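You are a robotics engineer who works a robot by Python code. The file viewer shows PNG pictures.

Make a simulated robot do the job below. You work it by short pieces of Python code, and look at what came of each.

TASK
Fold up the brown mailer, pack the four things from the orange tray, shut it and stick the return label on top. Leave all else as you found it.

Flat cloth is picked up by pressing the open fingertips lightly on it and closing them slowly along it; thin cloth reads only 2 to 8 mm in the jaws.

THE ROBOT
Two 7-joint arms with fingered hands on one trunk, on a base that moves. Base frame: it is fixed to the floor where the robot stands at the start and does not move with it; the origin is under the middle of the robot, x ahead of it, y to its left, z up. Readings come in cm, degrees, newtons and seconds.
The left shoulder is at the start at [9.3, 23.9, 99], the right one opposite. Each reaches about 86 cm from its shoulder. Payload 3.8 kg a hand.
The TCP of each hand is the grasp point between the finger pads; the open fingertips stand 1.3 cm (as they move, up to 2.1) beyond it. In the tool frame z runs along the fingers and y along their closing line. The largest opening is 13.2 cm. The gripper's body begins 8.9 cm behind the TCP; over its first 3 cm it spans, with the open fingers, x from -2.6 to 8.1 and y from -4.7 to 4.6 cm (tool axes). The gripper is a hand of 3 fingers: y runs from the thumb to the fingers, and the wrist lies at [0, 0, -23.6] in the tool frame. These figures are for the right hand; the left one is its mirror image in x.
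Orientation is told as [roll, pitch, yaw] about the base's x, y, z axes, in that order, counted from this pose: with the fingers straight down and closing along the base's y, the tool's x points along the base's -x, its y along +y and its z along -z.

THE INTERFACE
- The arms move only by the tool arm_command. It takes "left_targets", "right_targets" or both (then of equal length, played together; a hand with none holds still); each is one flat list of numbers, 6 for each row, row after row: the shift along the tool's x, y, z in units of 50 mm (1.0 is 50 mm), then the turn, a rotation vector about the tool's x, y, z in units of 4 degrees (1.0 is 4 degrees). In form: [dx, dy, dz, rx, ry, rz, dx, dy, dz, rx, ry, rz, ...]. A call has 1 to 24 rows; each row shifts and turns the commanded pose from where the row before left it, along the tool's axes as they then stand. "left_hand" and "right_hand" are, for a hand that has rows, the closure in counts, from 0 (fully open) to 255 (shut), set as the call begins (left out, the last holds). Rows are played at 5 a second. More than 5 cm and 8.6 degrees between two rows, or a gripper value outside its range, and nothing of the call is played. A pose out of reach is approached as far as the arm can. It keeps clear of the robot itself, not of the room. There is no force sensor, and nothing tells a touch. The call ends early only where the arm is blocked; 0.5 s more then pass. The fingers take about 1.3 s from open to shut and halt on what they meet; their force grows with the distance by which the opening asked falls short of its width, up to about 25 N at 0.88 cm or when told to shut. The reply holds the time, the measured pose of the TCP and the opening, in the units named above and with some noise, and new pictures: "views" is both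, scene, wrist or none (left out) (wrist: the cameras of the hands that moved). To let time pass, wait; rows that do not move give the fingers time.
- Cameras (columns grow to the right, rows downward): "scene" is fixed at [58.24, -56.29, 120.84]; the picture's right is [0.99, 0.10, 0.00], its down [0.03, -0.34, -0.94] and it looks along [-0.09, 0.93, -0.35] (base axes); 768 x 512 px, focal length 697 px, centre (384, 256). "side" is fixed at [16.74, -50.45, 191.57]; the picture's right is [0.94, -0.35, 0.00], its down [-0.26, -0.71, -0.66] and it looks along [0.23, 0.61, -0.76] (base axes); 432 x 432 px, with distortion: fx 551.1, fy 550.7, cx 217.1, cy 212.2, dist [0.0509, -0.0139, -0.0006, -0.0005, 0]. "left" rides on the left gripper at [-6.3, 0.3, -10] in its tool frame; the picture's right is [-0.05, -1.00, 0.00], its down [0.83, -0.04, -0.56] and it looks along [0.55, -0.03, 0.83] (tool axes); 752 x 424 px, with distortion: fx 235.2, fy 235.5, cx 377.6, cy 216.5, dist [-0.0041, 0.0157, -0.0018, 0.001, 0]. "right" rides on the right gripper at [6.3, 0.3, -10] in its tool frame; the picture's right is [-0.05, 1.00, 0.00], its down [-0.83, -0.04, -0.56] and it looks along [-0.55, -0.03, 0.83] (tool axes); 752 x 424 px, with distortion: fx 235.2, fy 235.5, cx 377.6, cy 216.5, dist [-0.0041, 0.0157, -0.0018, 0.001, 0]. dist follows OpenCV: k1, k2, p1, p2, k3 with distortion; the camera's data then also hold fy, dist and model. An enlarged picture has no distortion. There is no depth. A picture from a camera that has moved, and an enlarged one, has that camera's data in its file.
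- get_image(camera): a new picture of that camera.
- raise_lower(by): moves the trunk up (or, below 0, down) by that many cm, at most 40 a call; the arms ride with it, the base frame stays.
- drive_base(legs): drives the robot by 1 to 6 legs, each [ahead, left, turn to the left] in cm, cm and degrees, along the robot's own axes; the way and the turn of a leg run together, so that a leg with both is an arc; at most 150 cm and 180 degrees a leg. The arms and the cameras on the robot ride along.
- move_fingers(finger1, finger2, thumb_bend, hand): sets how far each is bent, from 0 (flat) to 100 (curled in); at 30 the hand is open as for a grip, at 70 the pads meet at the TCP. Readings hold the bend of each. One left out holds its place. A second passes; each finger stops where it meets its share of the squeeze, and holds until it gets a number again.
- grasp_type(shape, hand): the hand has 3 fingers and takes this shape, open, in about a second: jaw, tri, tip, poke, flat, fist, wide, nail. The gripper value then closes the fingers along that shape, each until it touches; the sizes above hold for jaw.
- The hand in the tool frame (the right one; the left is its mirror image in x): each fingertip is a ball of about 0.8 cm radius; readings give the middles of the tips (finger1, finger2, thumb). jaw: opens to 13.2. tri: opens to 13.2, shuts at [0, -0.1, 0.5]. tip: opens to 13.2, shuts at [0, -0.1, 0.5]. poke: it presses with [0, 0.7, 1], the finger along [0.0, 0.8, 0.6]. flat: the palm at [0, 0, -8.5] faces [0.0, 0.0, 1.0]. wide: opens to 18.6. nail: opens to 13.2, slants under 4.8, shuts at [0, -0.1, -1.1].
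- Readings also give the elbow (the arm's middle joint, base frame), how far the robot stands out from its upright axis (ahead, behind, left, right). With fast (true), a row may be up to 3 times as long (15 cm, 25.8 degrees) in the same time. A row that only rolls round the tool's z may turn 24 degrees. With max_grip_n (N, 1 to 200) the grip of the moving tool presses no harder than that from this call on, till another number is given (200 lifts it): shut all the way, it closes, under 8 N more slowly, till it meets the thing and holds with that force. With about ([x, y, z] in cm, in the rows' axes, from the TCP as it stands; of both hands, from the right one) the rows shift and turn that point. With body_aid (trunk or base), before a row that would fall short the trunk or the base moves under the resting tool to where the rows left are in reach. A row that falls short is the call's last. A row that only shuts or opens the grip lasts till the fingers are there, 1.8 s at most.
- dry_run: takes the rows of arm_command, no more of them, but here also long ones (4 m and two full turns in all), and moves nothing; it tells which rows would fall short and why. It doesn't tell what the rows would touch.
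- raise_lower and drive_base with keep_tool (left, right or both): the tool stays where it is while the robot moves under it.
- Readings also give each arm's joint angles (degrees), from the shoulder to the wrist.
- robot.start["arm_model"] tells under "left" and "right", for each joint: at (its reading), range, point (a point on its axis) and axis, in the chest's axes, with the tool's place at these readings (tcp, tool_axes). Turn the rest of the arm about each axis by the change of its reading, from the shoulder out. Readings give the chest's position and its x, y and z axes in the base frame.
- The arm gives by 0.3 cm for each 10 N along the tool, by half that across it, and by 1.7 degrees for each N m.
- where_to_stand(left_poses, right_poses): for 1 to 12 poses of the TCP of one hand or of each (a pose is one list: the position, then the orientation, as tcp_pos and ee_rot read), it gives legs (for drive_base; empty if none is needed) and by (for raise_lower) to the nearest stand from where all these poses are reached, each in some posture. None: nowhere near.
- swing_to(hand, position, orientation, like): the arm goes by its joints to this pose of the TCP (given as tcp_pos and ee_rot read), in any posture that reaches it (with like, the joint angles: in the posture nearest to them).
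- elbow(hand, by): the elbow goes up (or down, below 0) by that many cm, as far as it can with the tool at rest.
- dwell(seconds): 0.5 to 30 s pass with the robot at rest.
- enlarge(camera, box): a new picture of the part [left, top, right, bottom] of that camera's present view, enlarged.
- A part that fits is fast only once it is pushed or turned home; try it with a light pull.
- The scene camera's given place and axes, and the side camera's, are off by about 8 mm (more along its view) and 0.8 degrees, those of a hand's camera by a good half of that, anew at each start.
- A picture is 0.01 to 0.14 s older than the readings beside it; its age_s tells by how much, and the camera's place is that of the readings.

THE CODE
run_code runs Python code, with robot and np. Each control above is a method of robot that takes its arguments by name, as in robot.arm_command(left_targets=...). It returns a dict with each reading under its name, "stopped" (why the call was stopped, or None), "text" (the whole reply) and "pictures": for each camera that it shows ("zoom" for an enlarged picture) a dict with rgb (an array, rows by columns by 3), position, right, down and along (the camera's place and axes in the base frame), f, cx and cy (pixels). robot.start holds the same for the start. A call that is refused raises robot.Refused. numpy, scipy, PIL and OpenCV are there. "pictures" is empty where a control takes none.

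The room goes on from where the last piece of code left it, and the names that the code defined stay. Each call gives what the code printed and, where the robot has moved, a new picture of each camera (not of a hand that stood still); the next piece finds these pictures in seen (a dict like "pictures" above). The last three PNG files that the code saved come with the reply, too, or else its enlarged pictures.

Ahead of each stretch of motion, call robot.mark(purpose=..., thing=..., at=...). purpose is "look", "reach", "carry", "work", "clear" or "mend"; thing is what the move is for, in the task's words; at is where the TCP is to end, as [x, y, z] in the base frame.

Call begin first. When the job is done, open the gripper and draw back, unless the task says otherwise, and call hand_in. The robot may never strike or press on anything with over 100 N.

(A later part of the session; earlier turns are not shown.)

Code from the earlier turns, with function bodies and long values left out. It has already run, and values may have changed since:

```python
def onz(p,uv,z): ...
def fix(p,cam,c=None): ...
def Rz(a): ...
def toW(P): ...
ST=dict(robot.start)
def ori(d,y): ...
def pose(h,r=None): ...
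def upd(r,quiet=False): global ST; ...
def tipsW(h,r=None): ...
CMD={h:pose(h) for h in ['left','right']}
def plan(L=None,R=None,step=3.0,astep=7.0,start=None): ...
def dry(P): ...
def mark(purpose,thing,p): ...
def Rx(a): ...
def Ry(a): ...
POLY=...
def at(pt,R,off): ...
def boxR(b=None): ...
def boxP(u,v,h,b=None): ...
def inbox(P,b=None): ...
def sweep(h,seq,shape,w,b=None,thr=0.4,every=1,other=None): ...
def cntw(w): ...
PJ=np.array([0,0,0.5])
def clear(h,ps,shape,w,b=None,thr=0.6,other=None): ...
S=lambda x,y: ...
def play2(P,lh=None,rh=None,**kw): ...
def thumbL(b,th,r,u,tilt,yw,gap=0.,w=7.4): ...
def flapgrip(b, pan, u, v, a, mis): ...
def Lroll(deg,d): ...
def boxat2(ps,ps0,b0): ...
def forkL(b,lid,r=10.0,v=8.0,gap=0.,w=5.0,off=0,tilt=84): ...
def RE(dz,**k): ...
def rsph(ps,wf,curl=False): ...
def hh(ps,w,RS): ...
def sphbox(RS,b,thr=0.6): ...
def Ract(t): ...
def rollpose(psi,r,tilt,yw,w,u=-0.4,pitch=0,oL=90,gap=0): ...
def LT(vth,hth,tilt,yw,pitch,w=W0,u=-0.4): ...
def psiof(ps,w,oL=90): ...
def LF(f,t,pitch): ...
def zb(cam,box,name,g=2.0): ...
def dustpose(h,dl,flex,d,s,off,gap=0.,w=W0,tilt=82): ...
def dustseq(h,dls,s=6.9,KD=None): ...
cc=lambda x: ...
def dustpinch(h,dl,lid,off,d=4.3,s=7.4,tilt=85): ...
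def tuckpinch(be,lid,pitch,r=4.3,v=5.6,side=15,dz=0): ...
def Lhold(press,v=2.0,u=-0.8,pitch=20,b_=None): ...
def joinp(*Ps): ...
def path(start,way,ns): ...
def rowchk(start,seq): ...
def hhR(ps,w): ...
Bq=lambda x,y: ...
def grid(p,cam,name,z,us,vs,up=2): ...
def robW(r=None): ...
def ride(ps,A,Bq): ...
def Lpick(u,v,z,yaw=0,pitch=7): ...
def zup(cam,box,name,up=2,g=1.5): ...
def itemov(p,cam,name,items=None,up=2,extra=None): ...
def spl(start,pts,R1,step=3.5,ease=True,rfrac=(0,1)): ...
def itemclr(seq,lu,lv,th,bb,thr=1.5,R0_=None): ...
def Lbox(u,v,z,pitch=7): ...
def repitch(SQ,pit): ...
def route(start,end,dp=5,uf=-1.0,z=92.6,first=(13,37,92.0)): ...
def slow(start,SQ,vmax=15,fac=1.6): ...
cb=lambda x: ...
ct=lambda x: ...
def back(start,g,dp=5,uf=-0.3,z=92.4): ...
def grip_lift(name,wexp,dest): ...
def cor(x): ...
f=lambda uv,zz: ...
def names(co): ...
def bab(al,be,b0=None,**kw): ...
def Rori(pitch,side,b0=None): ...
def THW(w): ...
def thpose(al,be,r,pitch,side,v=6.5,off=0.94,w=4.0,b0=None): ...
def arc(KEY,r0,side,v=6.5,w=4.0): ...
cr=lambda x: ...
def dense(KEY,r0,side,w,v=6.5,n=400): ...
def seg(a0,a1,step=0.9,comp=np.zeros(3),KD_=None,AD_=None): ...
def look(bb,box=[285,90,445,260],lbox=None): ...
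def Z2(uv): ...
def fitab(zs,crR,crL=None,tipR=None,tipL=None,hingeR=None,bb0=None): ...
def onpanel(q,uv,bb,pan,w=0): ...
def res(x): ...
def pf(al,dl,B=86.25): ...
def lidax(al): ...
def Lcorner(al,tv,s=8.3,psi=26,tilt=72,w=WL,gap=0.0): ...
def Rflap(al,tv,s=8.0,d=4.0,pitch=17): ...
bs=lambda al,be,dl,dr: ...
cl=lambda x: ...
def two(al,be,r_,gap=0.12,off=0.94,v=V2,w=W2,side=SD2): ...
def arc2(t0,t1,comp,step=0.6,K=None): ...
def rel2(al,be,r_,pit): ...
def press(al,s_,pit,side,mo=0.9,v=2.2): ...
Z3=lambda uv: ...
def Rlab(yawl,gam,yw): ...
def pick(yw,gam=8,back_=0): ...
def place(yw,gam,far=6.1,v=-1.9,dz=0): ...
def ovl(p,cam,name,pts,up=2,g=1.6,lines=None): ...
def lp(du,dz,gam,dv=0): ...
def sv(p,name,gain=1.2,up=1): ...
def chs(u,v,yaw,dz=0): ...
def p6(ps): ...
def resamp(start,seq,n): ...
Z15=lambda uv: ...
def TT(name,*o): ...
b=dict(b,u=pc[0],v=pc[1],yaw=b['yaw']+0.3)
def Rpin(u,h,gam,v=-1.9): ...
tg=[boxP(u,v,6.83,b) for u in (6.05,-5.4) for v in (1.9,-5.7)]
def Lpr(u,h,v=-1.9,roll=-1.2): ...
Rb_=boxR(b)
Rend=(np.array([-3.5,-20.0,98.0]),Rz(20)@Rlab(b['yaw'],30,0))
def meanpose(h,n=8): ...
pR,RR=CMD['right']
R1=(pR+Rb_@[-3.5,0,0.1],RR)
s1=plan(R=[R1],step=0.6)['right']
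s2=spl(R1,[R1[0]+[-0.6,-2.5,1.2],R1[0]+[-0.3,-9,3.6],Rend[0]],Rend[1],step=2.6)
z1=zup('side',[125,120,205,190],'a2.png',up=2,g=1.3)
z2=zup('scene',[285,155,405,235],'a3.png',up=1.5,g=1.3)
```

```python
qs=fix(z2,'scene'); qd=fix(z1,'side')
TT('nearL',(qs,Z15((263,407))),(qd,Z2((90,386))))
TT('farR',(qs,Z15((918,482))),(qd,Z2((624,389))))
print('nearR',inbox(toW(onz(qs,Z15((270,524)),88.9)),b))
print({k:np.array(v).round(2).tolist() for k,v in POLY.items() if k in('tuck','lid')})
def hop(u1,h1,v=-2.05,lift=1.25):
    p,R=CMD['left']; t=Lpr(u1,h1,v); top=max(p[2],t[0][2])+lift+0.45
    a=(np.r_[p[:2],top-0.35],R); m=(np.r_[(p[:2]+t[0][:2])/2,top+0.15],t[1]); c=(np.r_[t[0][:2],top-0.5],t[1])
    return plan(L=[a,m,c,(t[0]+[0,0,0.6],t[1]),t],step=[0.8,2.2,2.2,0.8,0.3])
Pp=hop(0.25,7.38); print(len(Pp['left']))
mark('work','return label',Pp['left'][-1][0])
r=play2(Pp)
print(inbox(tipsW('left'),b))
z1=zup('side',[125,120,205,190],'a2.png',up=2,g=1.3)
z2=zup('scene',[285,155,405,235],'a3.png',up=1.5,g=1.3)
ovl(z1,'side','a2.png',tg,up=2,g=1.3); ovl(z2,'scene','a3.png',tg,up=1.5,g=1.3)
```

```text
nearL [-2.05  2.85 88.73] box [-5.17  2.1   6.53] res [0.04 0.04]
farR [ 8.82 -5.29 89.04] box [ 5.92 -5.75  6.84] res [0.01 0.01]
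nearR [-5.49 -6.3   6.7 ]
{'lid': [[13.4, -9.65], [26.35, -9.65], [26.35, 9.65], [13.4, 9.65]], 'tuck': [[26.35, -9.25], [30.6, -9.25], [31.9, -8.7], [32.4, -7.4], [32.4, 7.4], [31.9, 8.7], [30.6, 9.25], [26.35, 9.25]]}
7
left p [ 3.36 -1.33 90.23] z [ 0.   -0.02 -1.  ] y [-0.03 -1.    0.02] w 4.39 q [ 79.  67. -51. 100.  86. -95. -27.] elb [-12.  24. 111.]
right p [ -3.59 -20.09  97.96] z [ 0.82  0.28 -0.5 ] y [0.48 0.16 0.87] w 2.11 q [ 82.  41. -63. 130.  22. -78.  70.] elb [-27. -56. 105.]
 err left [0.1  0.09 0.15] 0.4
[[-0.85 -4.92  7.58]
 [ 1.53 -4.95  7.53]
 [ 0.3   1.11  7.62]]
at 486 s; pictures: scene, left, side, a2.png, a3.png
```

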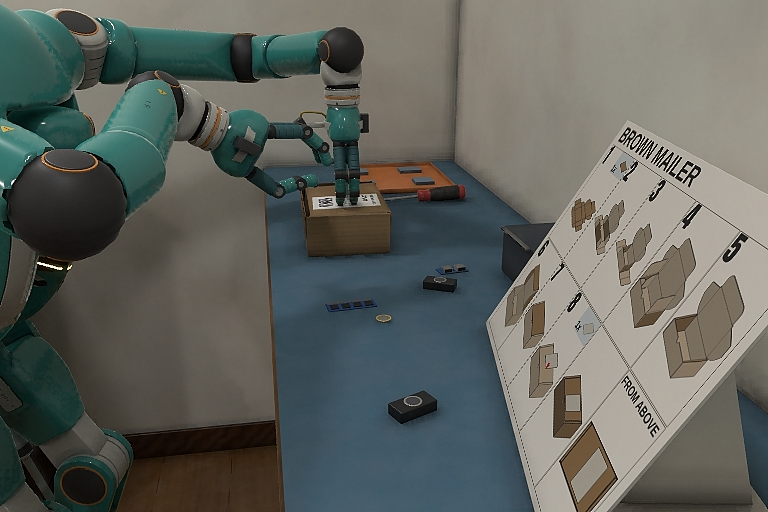

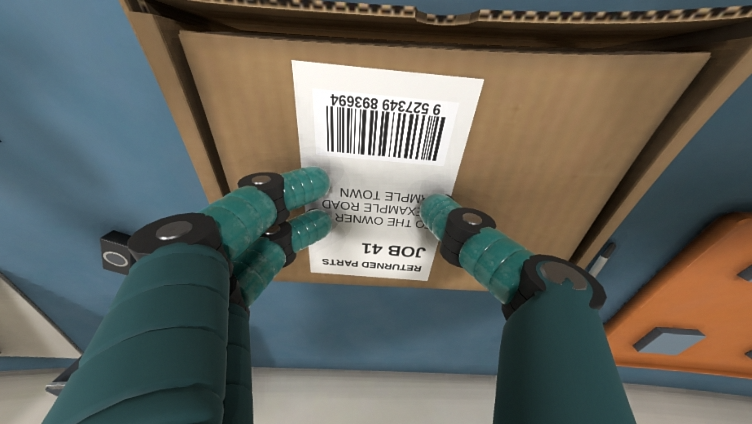

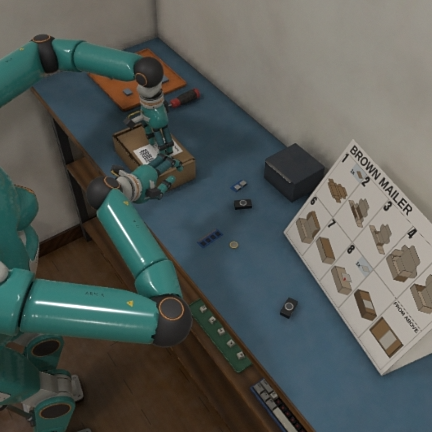

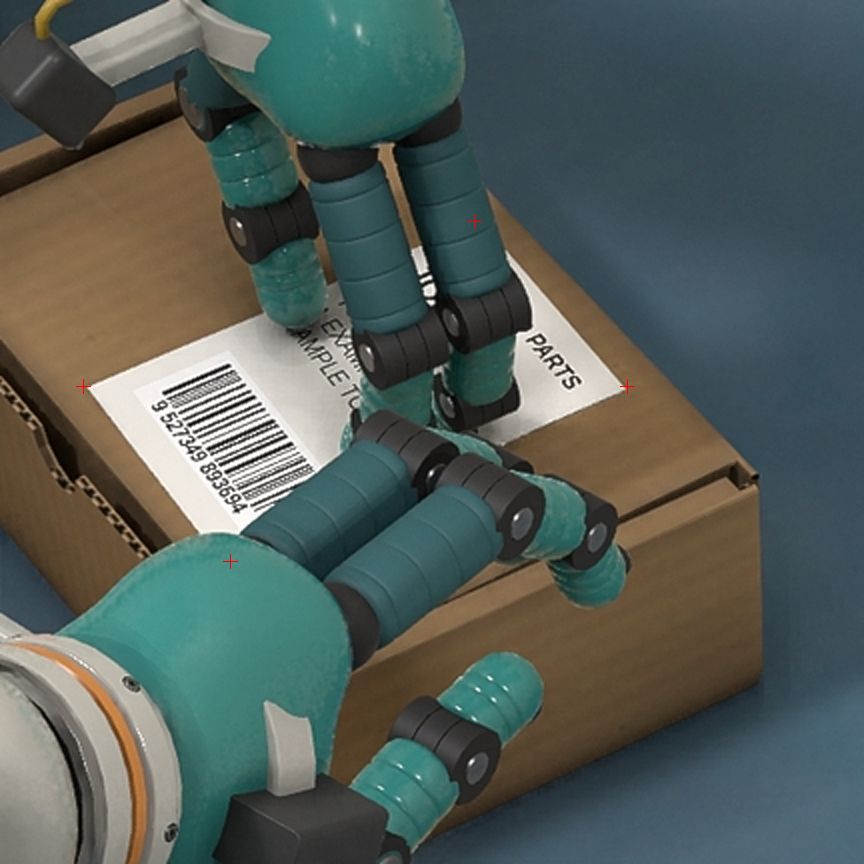

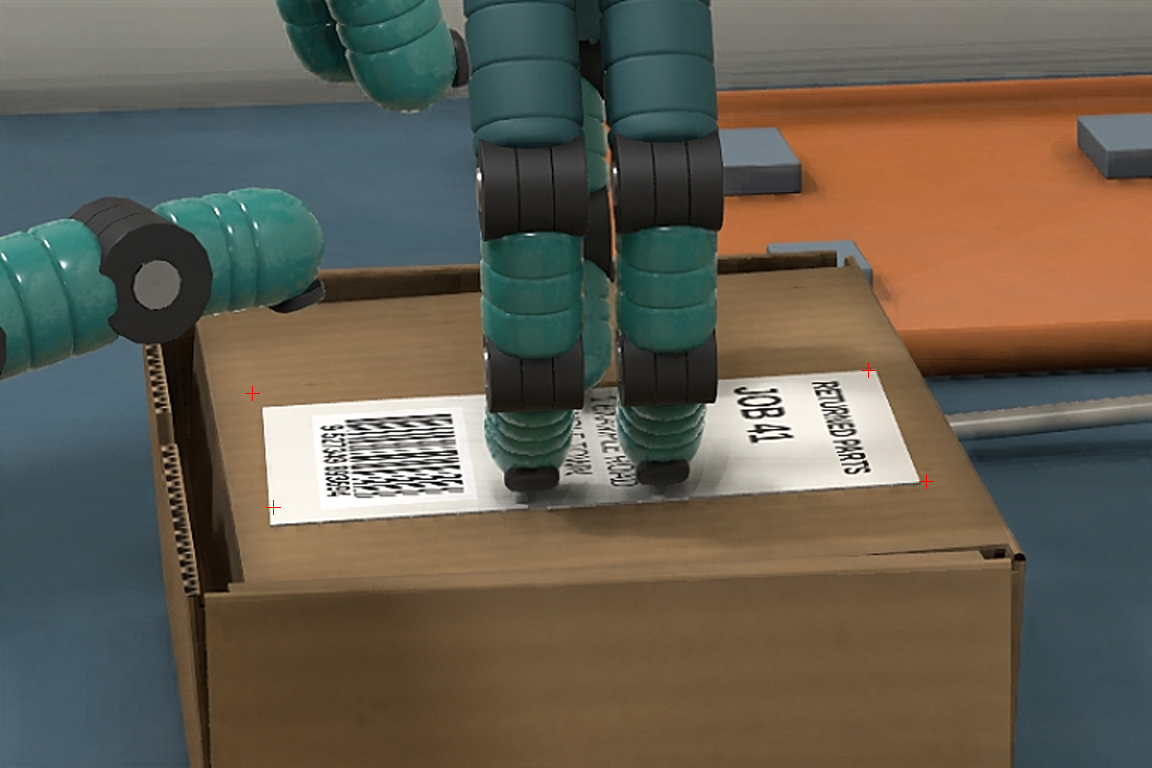

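```python
def Lpr(u,h,v=-1.9,roll=-1.2): return at(boxP(u,v,h,b),boxR(b)@Ry(-1.5)@Rx(roll)@ori([0,0,-1],[0,-1,0]),PJ)
Pp=hop(-3.5,7.2,v=-2.0); print(len(Pp['left']))
print(clear('left',Pp['left'][-1],'wide',4.4,b,thr=-1,other=('right',*CMD['right'],'wide',3)))
mark('work','return label',Pp['left'][-1][0])
r=play2(Pp)
print(inbox(tipsW('left'),b))
z1=zup('side',[115,115,205,195],'a2.png',up=2,g=1.3)
z2=zup('scene',[285,155,405,235],'a3.png',up=1.5,g=1.3)
```

```text
7
{}
left p [-0.46 -1.06 90.13] z [ 0.03 -0.02 -1.  ] y [-0.03 -1.    0.02] w 4.41 q [ 76.  70. -50. 111.  85. -94. -21.] elb [-14.  27. 111.]
right p [ -3.6  -20.09  97.97] z [ 0.82  0.28 -0.5 ] y [0.47 0.16 0.87] w 2.11 q [ 82.  41. -63. 130.  22. -78.  70.] elb [-27. -56. 105.]
 err left [0.05 0.22 0.23] 0.2
[[-4.66 -4.75  7.45]
 [-2.28 -4.78  7.46]
 [-3.52  1.28  7.51]]
at 487 s; pictures: scene, left, side, a2.png, a3.png
```

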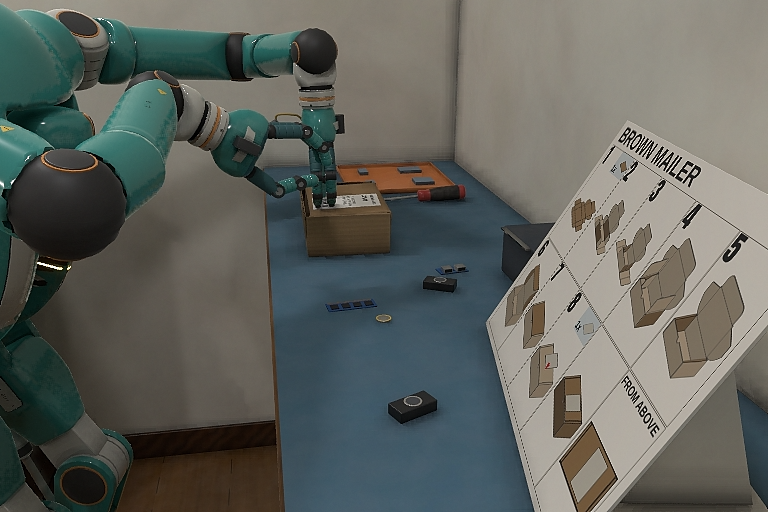

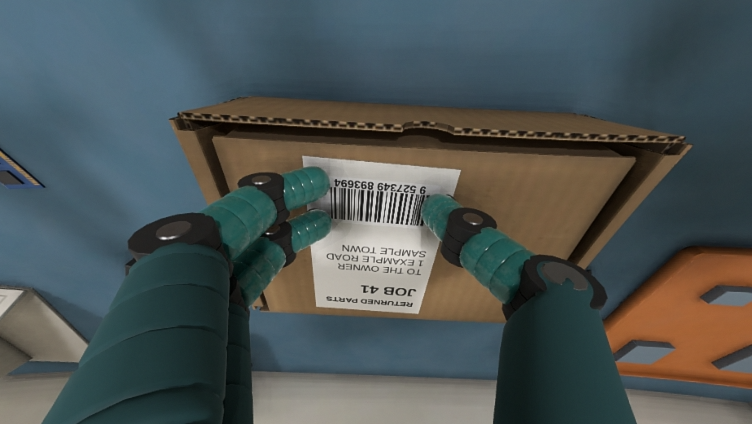

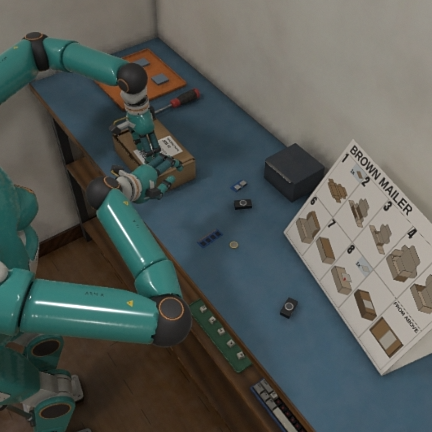

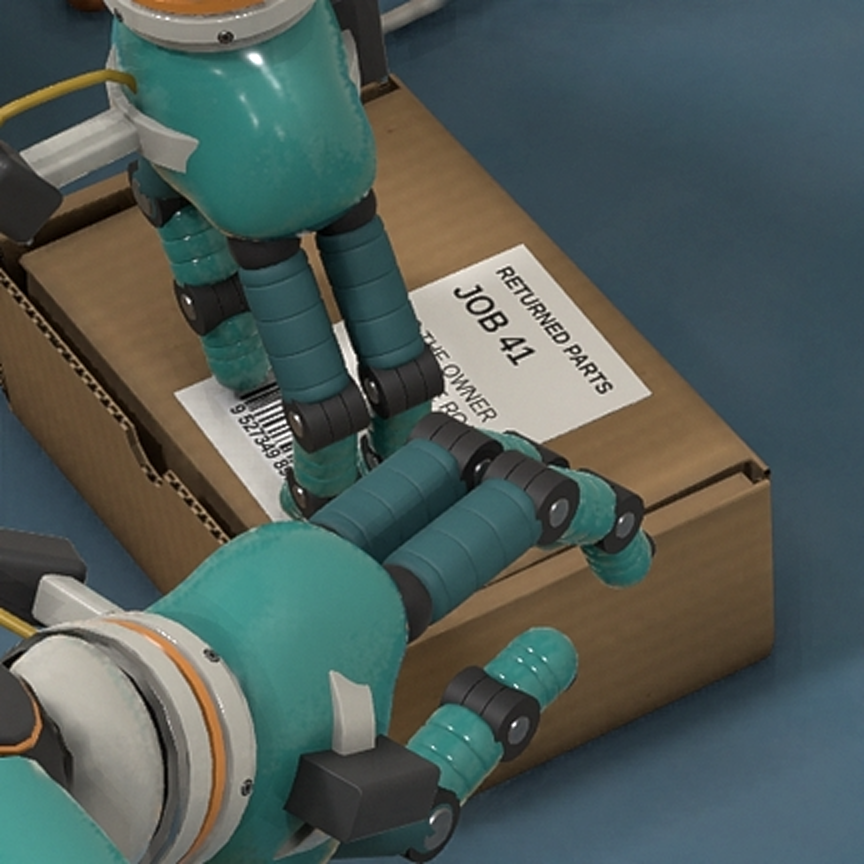

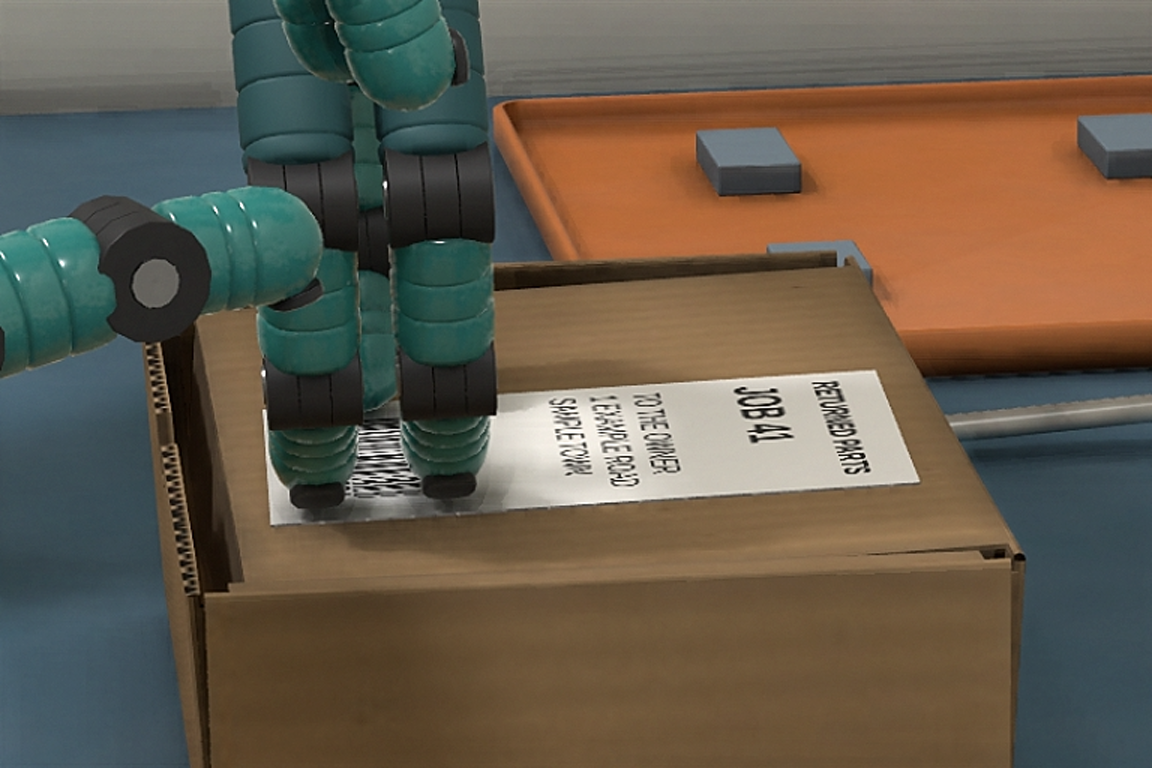

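```python
mark('work','return label',Lpr(4.1,7.55,-2.05)[0])
play2(plan(L=[Lpr(-3.5,8.5,-2.1)],step=0.7),quiet=True)
seq=[Lpr(-3.5,8.9,-2.15),Lpr(-3.5,8.8,-2.2),Lpr(-3.5,8.4,-2.2),Lpr(-3.5,7.9,-2.2),Lpr(-3.5,7.55,-2.2),Lpr(-3.5,7.28,-2.2)]
r=play2({'left':seq},lh=cntw(0.6)); print(inbox(tipsW('left'),b))
z2=zup('scene',[285,155,405,235],'a1.png',up=1.5,g=1.3)
e1=(pose('left')[0]-CMD['left'][0])[2]
if e1<0.6:
    r=play2(hop(0.25,7.42,v=-2.1)); print(inbox(tipsW('left'),b))
    z2=zup('scene',[285,155,405,235],'a2.png',up=1.5,g=1.3)
    r=play2(hop(4.1,7.52,v=-1.95)); print(inbox(tipsW('left'),b))
    z2=zup('scene',[285,155,405,235],'a3.png',up=1.5,g=1.3)
```

```text
left p [-0.47 -1.4  90.04] z [ 0.03 -0.03 -1.  ] y [-0.03 -1.    0.03] w 0.64 q [ 76.  70. -50. 111.  85. -94. -21.] elb [-13.  26. 111.]
right p [ -3.57 -20.09  97.92] z [ 0.82  0.28 -0.5 ] y [0.48 0.16 0.87] w 2.11 q [ 82.  41. -63. 130.  22. -78.  70.] elb [-27. -56. 105.]
 err left [0.04 0.08 0.06] 0.4
[[-4.67 -3.22  7.28]
 [-2.29 -3.25  7.39]
 [-3.47 -1.17  7.55]]
left p [ 3.37 -1.34 90.2 ] z [ 0.03 -0.03 -1.  ] y [-0.03 -1.    0.02] w 0.69 q [ 78.  67. -50. 102.  84. -95. -27.] elb [-13.  25. 110.]
right p [ -3.57 -20.05  97.92] z [ 0.82  0.28 -0.5 ] y [0.48 0.16 0.87] w 2.11 q [ 82.  41. -63. 130.  22. -78.  70.] elb [-27. -56. 105.]
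 err left [0.13 0.14 0.08] 0.4
[[-0.83 -3.06  7.44]
 [ 1.61 -2.97  7.63]
 [ 0.35 -0.89  7.44]]
left p [ 7.27 -1.26 90.34] z [ 0.03 -0.02 -1.  ] y [-0.03 -1.    0.02] w 0.61 q [ 81.  64. -51.  92.  83. -95. -33.] elb [-11.  23. 111.]
right p [ -3.61 -20.05  97.95] z [ 0.82  0.28 -0.5 ] y [0.48 0.16 0.87] w 2.11 q [ 82.  41. -63. 130.  22. -78.  70.] elb [-27. -56. 105.]
 err left [0.18 0.17 0.12] 0.2
[[ 3.06 -2.88  7.58]
 [ 5.51 -2.79  7.77]
 [ 4.25 -0.59  7.74]]
at 494 s; pictures: scene, left, side, a1.png, a2.png, a3.png
```

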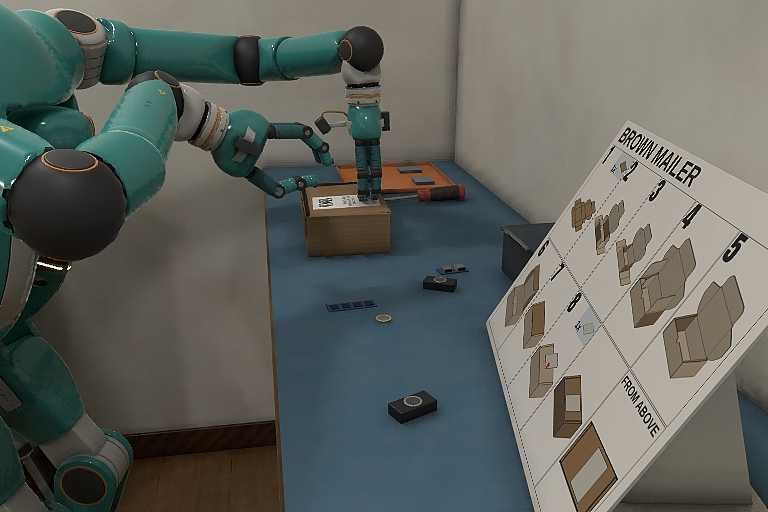

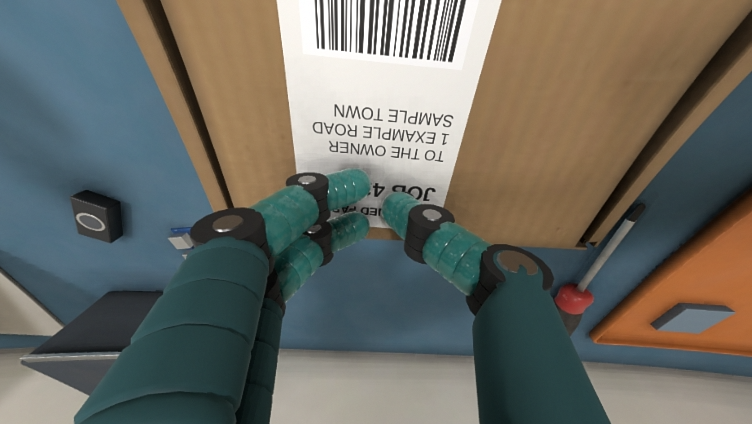

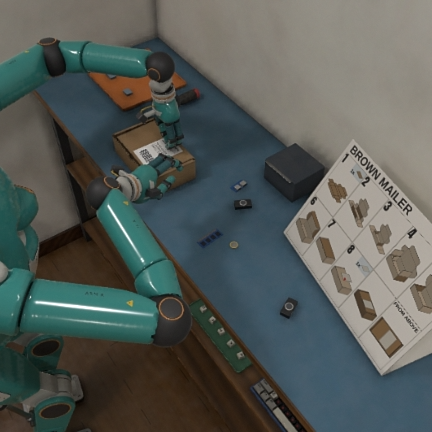

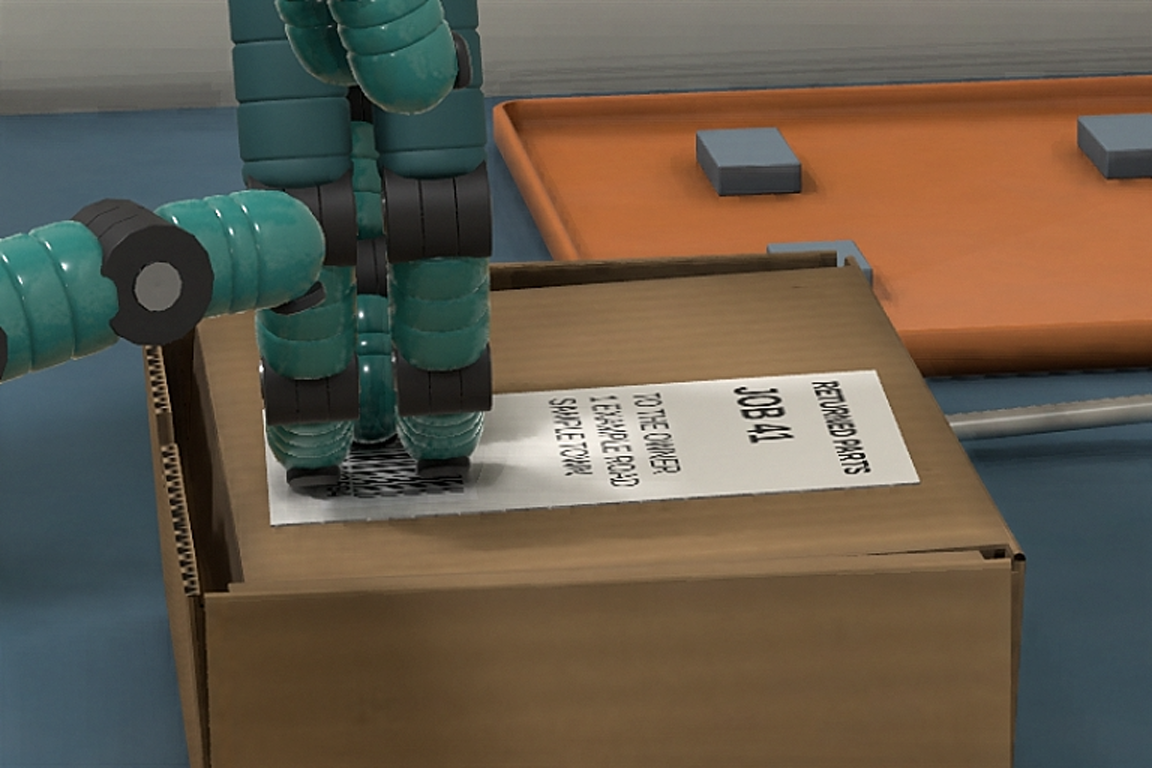

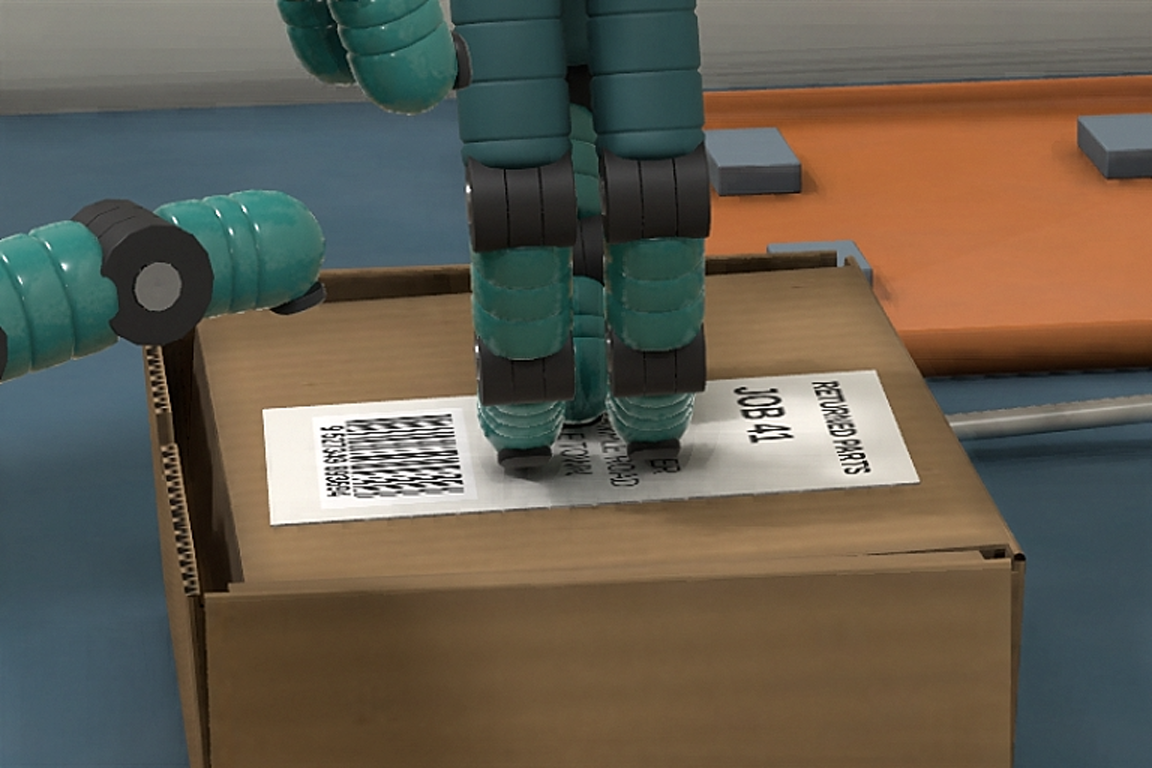

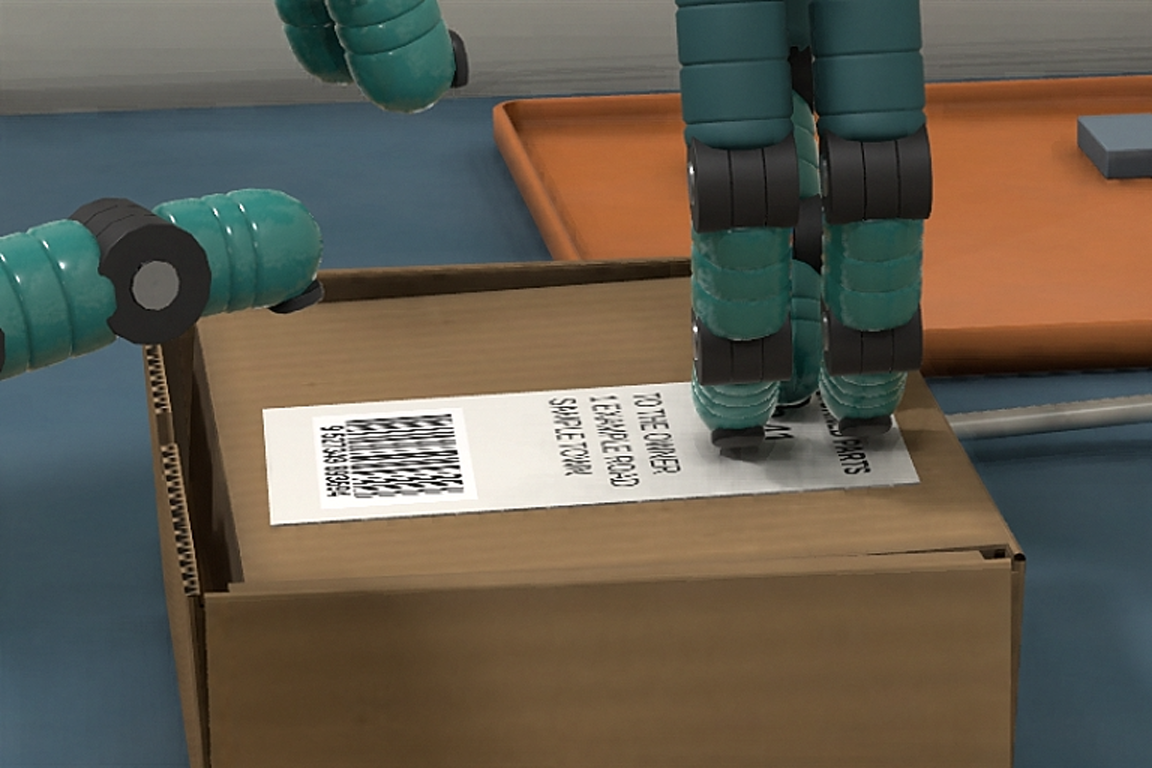

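```python
hz=lambda u:7.41+0.034*u
mark('work','return label',Lpr(-4.0,hz(-4.0),0.0)[0])
Pp=hop(4.45,hz(4.45),v=-0.1,lift=0.8)
Pp['left']+=[Lpr(u,hz(u),-0.1) for u in (4.1,3.5,2.8)]
r=play2(Pp); print(inbox(tipsW('left'),b))
z2=zup('scene',[285,155,405,235],'a3.png',up=1.5,g=1.3)
```

```text
left p [ 6.01  0.61 90.3 ] z [ 0.03 -0.02 -1.  ] y [-0.03 -1.    0.02] w 0.6 q [ 79.  68. -51.  96.  84. -94. -33.] elb [-13.  25. 111.]
right p [ -3.57 -20.08  97.93] z [ 0.82  0.28 -0.5 ] y [0.48 0.16 0.87] w 2.11 q [ 83.  41. -63. 130.  22. -78.  70.] elb [-27. -56. 105.]
 err left [0.17 0.15 0.1 ] 0.4
[[ 1.76 -1.04  7.54]
 [ 4.2  -0.96  7.73]
 [ 2.96  1.09  7.87]]
at 496 s; pictures: scene, left, side, a3.png
```

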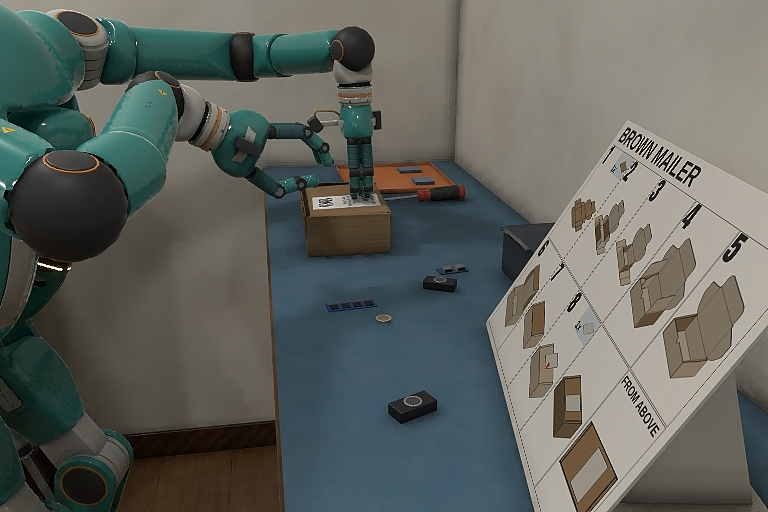

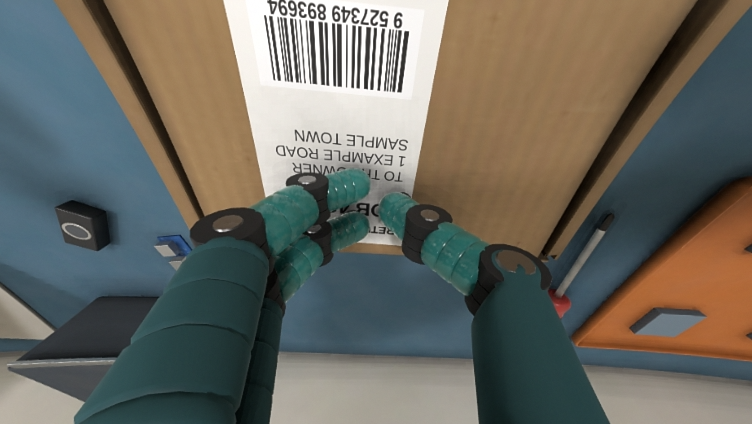

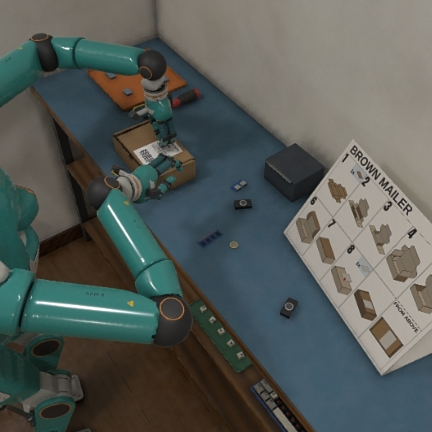

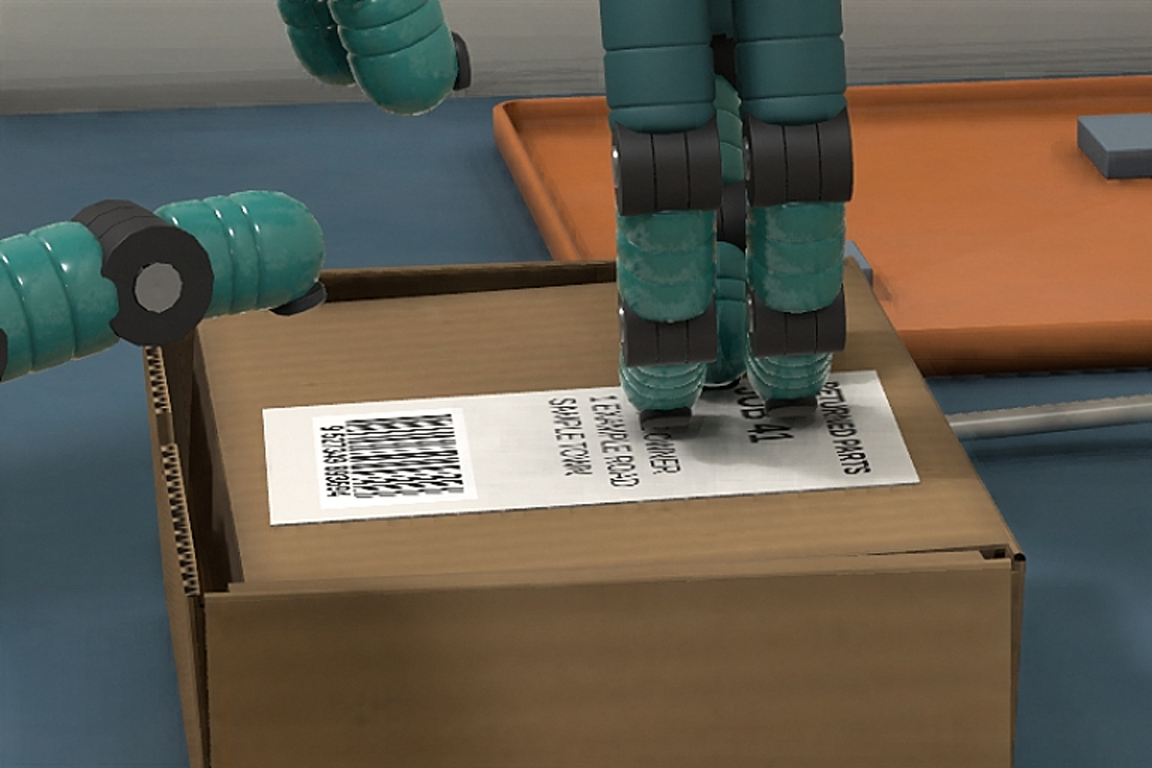

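```python
z4=zup('scene',[340,185,385,210],'a1.png',up=1.5,g=1.3)
z5=zup('left',[320,160,430,250],'a2.png',up=1.5,g=1.1)
z6=zup('side',[150,130,185,160],'a3.png',up=2,g=1.3)
print(ST['left_fingertips'],ST['left_bend'])
```

```text
[[-1.21, 1.1, 0.55], [1.24, 1.01, 0.43], [0.0, -1.03, 0.21]] [68.0, 69.0, 69.0]
at 496 s; pictures: a1.png, a2.png, a3.png
```

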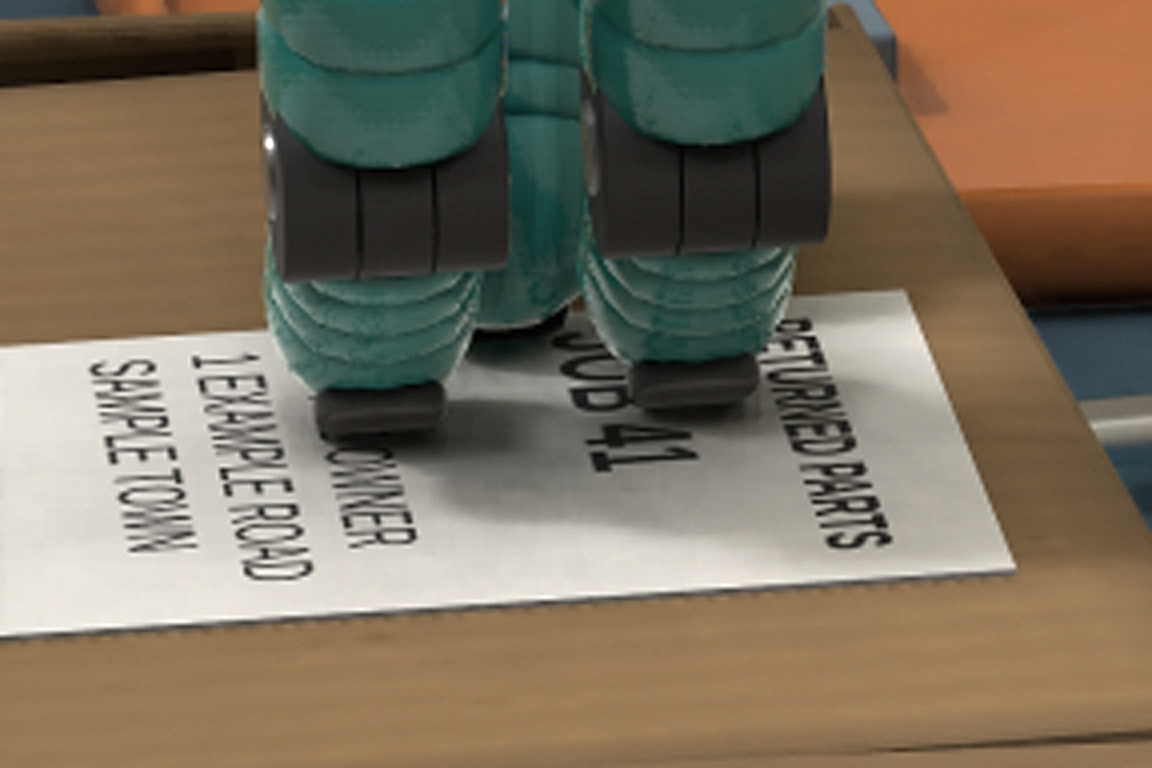

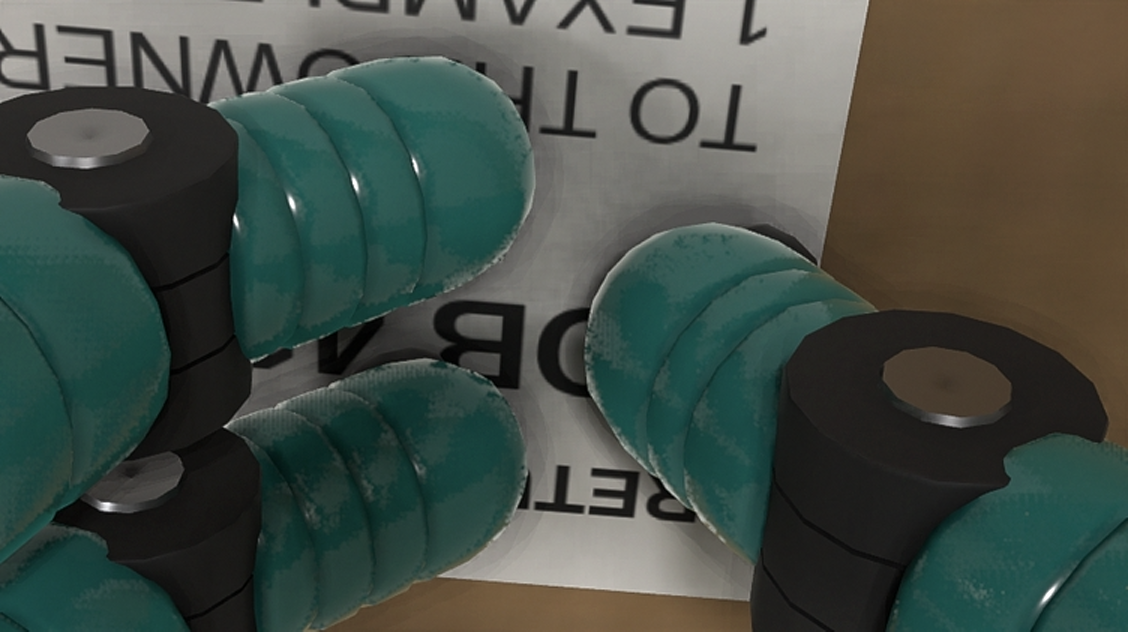

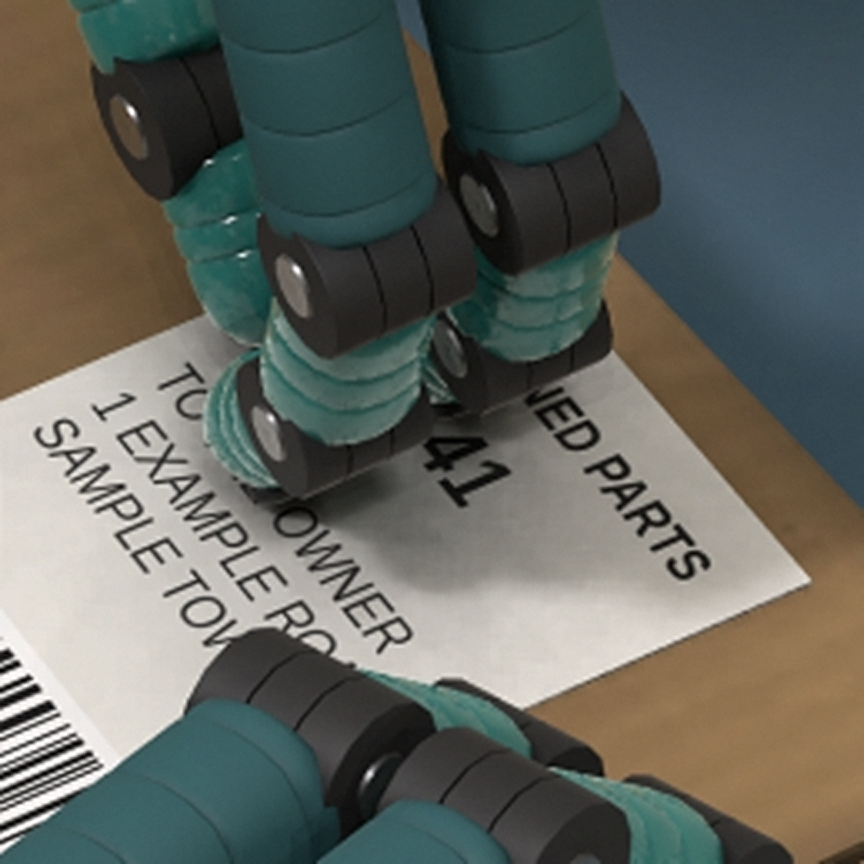

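```python
us=np.r_[2.4,np.arange(1.7,-3.9,-0.7),-4.1]
r=play2({'left':[Lpr(u,hz(u)-0.06,-0.05) for u in us]}); print(inbox(tipsW('left'),b))
z2=zup('scene',[285,155,405,235],'a3.png',up=1.5,g=1.3)
```

```text
left p [-0.67  0.79 90.06] z [ 0.04 -0.03 -1.  ] y [-0.03 -1.    0.02] w 0.54 q [ 74.  74. -48. 113.  86. -92. -22.] elb [-15.  28. 112.]
right p [ -3.58 -20.09  97.95] z [ 0.82  0.28 -0.5 ] y [0.48 0.16 0.87] w 2.11 q [ 83.  41. -63. 130.  22. -78.  70.] elb [-27. -56. 105.]
 err left [0.39 0.11 0.15] 0.7
[[-4.92 -1.03  7.29]
 [-2.48 -0.95  7.5 ]
 [-3.71  1.15  7.39]]
at 499 s; pictures: scene, left, side, a3.png
```

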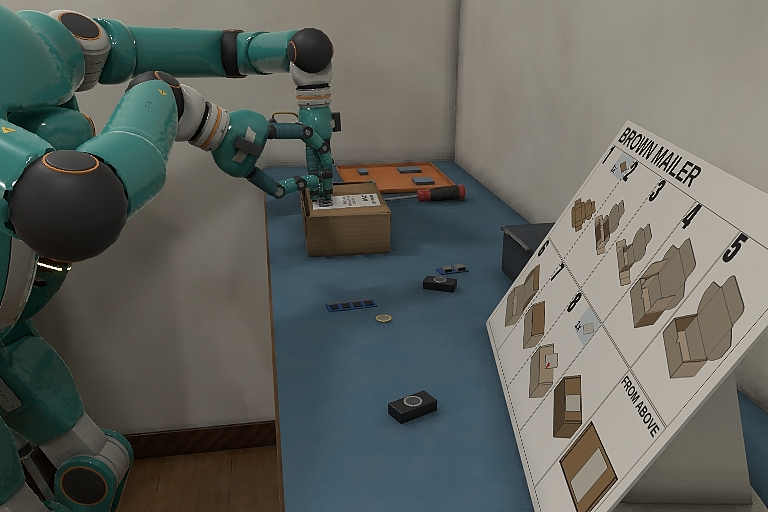

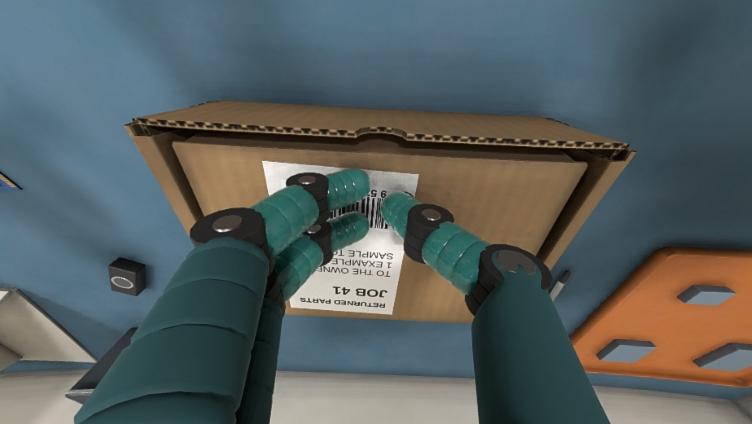

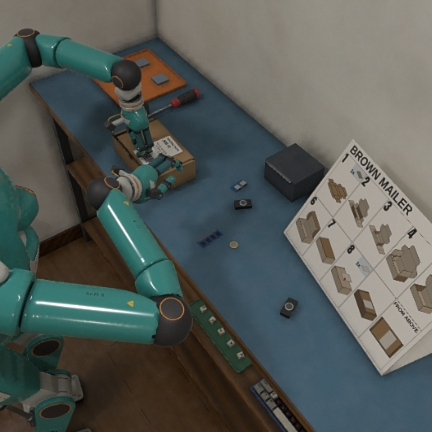

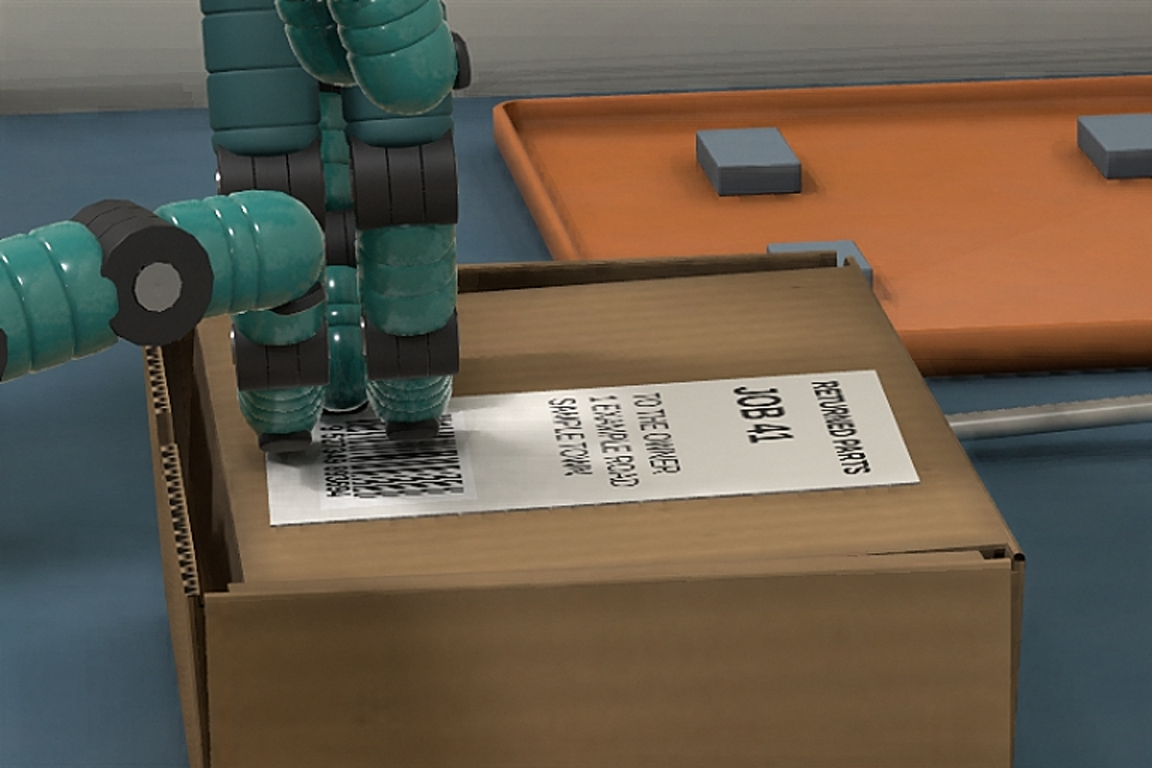

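```python
pL,RL=CMD['left']
La=(pL+[0.2,0,2.2],RL)
Lend=(np.array([-3.0,15.0,103.0]),Ry(-18)@RL)
Rend2=(np.array([-5.0,-27.0,102.0]),Rz(12)@Rlab(b['yaw'],32,0))
sL=resamp(La,spl(La,[La[0]+[-0.3,1.5,4.5],Lend[0]],Lend[1],step=1.0),8)
sR=resamp(CMD['right'],spl(CMD['right'],[Rend2[0]],Rend2[1],step=1.0),8)
Pa=plan(L=[La],step=1.1); Pb={'left':sL,'right':sR}; print(rowchk(La,sL),rowchk(CMD['right'],sR))
sweep('left',sL,'wide',[min(14,2+2.8*i) for i in range(8)],b,thr=1.0,other=[('right',*x,'wide',14) for x in sR]); sweep('right',sR,'wide',14,b,thr=1.0)
rr=dry({'left':Pa['left']+sL,'right':[CMD['right']]*len(Pa['left'])+sR})
if rr['text'].startswith('every row'):
    mark('clear','brown mailer',Lend[0])
    play2(Pa,quiet=True)
    r=play2(Pb,lh=cntw(14),rh=cntw(14))
    z1=zup('side',[105,110,205,205],'a2.png',up=2,g=1.3)
    z2=zup('scene',[280,170,415,265],'a3.png',up=1.5,g=1.3)
```

```text
(np.float64(2.6), np.float64(2.4)) (np.float64(1.1), np.float64(1.1))
every row is in reach
left fingertips at the last pose, as now bent (base frame): [[30.4, 73.2, 101.9], [32.6, 73.8, 102.7], [31.0, 75.6, 102.3]]
right fingertips at the last pose, as now bent (base frame): [[41.1, 35.3, 104.1], [42.1, 33.1, 104.1], [39.9, 33.4, 101.2]]
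left p [ -2.88  15.19 102.86] z [ 0.34 -0.02 -0.94] y [-0.03 -1.    0.01] w 13.84 q [ 67. 119. -40. 128. 101. -70. -39.] elb [-32.  37. 127.]
right p [ -5.13 -26.95 101.99] z [ 0.83  0.15 -0.53] y [0.52 0.1  0.85] w 13.56 q [ 84.  50. -56. 137.  31. -86.  73.] elb [-28. -60. 108.]
 err left [ 0.12  0.19 -0.14] 0.3
 err right [-0.13  0.05 -0.01] 0.2
at 502 s; pictures: scene, right, left, side, a2.png, a3.png
```

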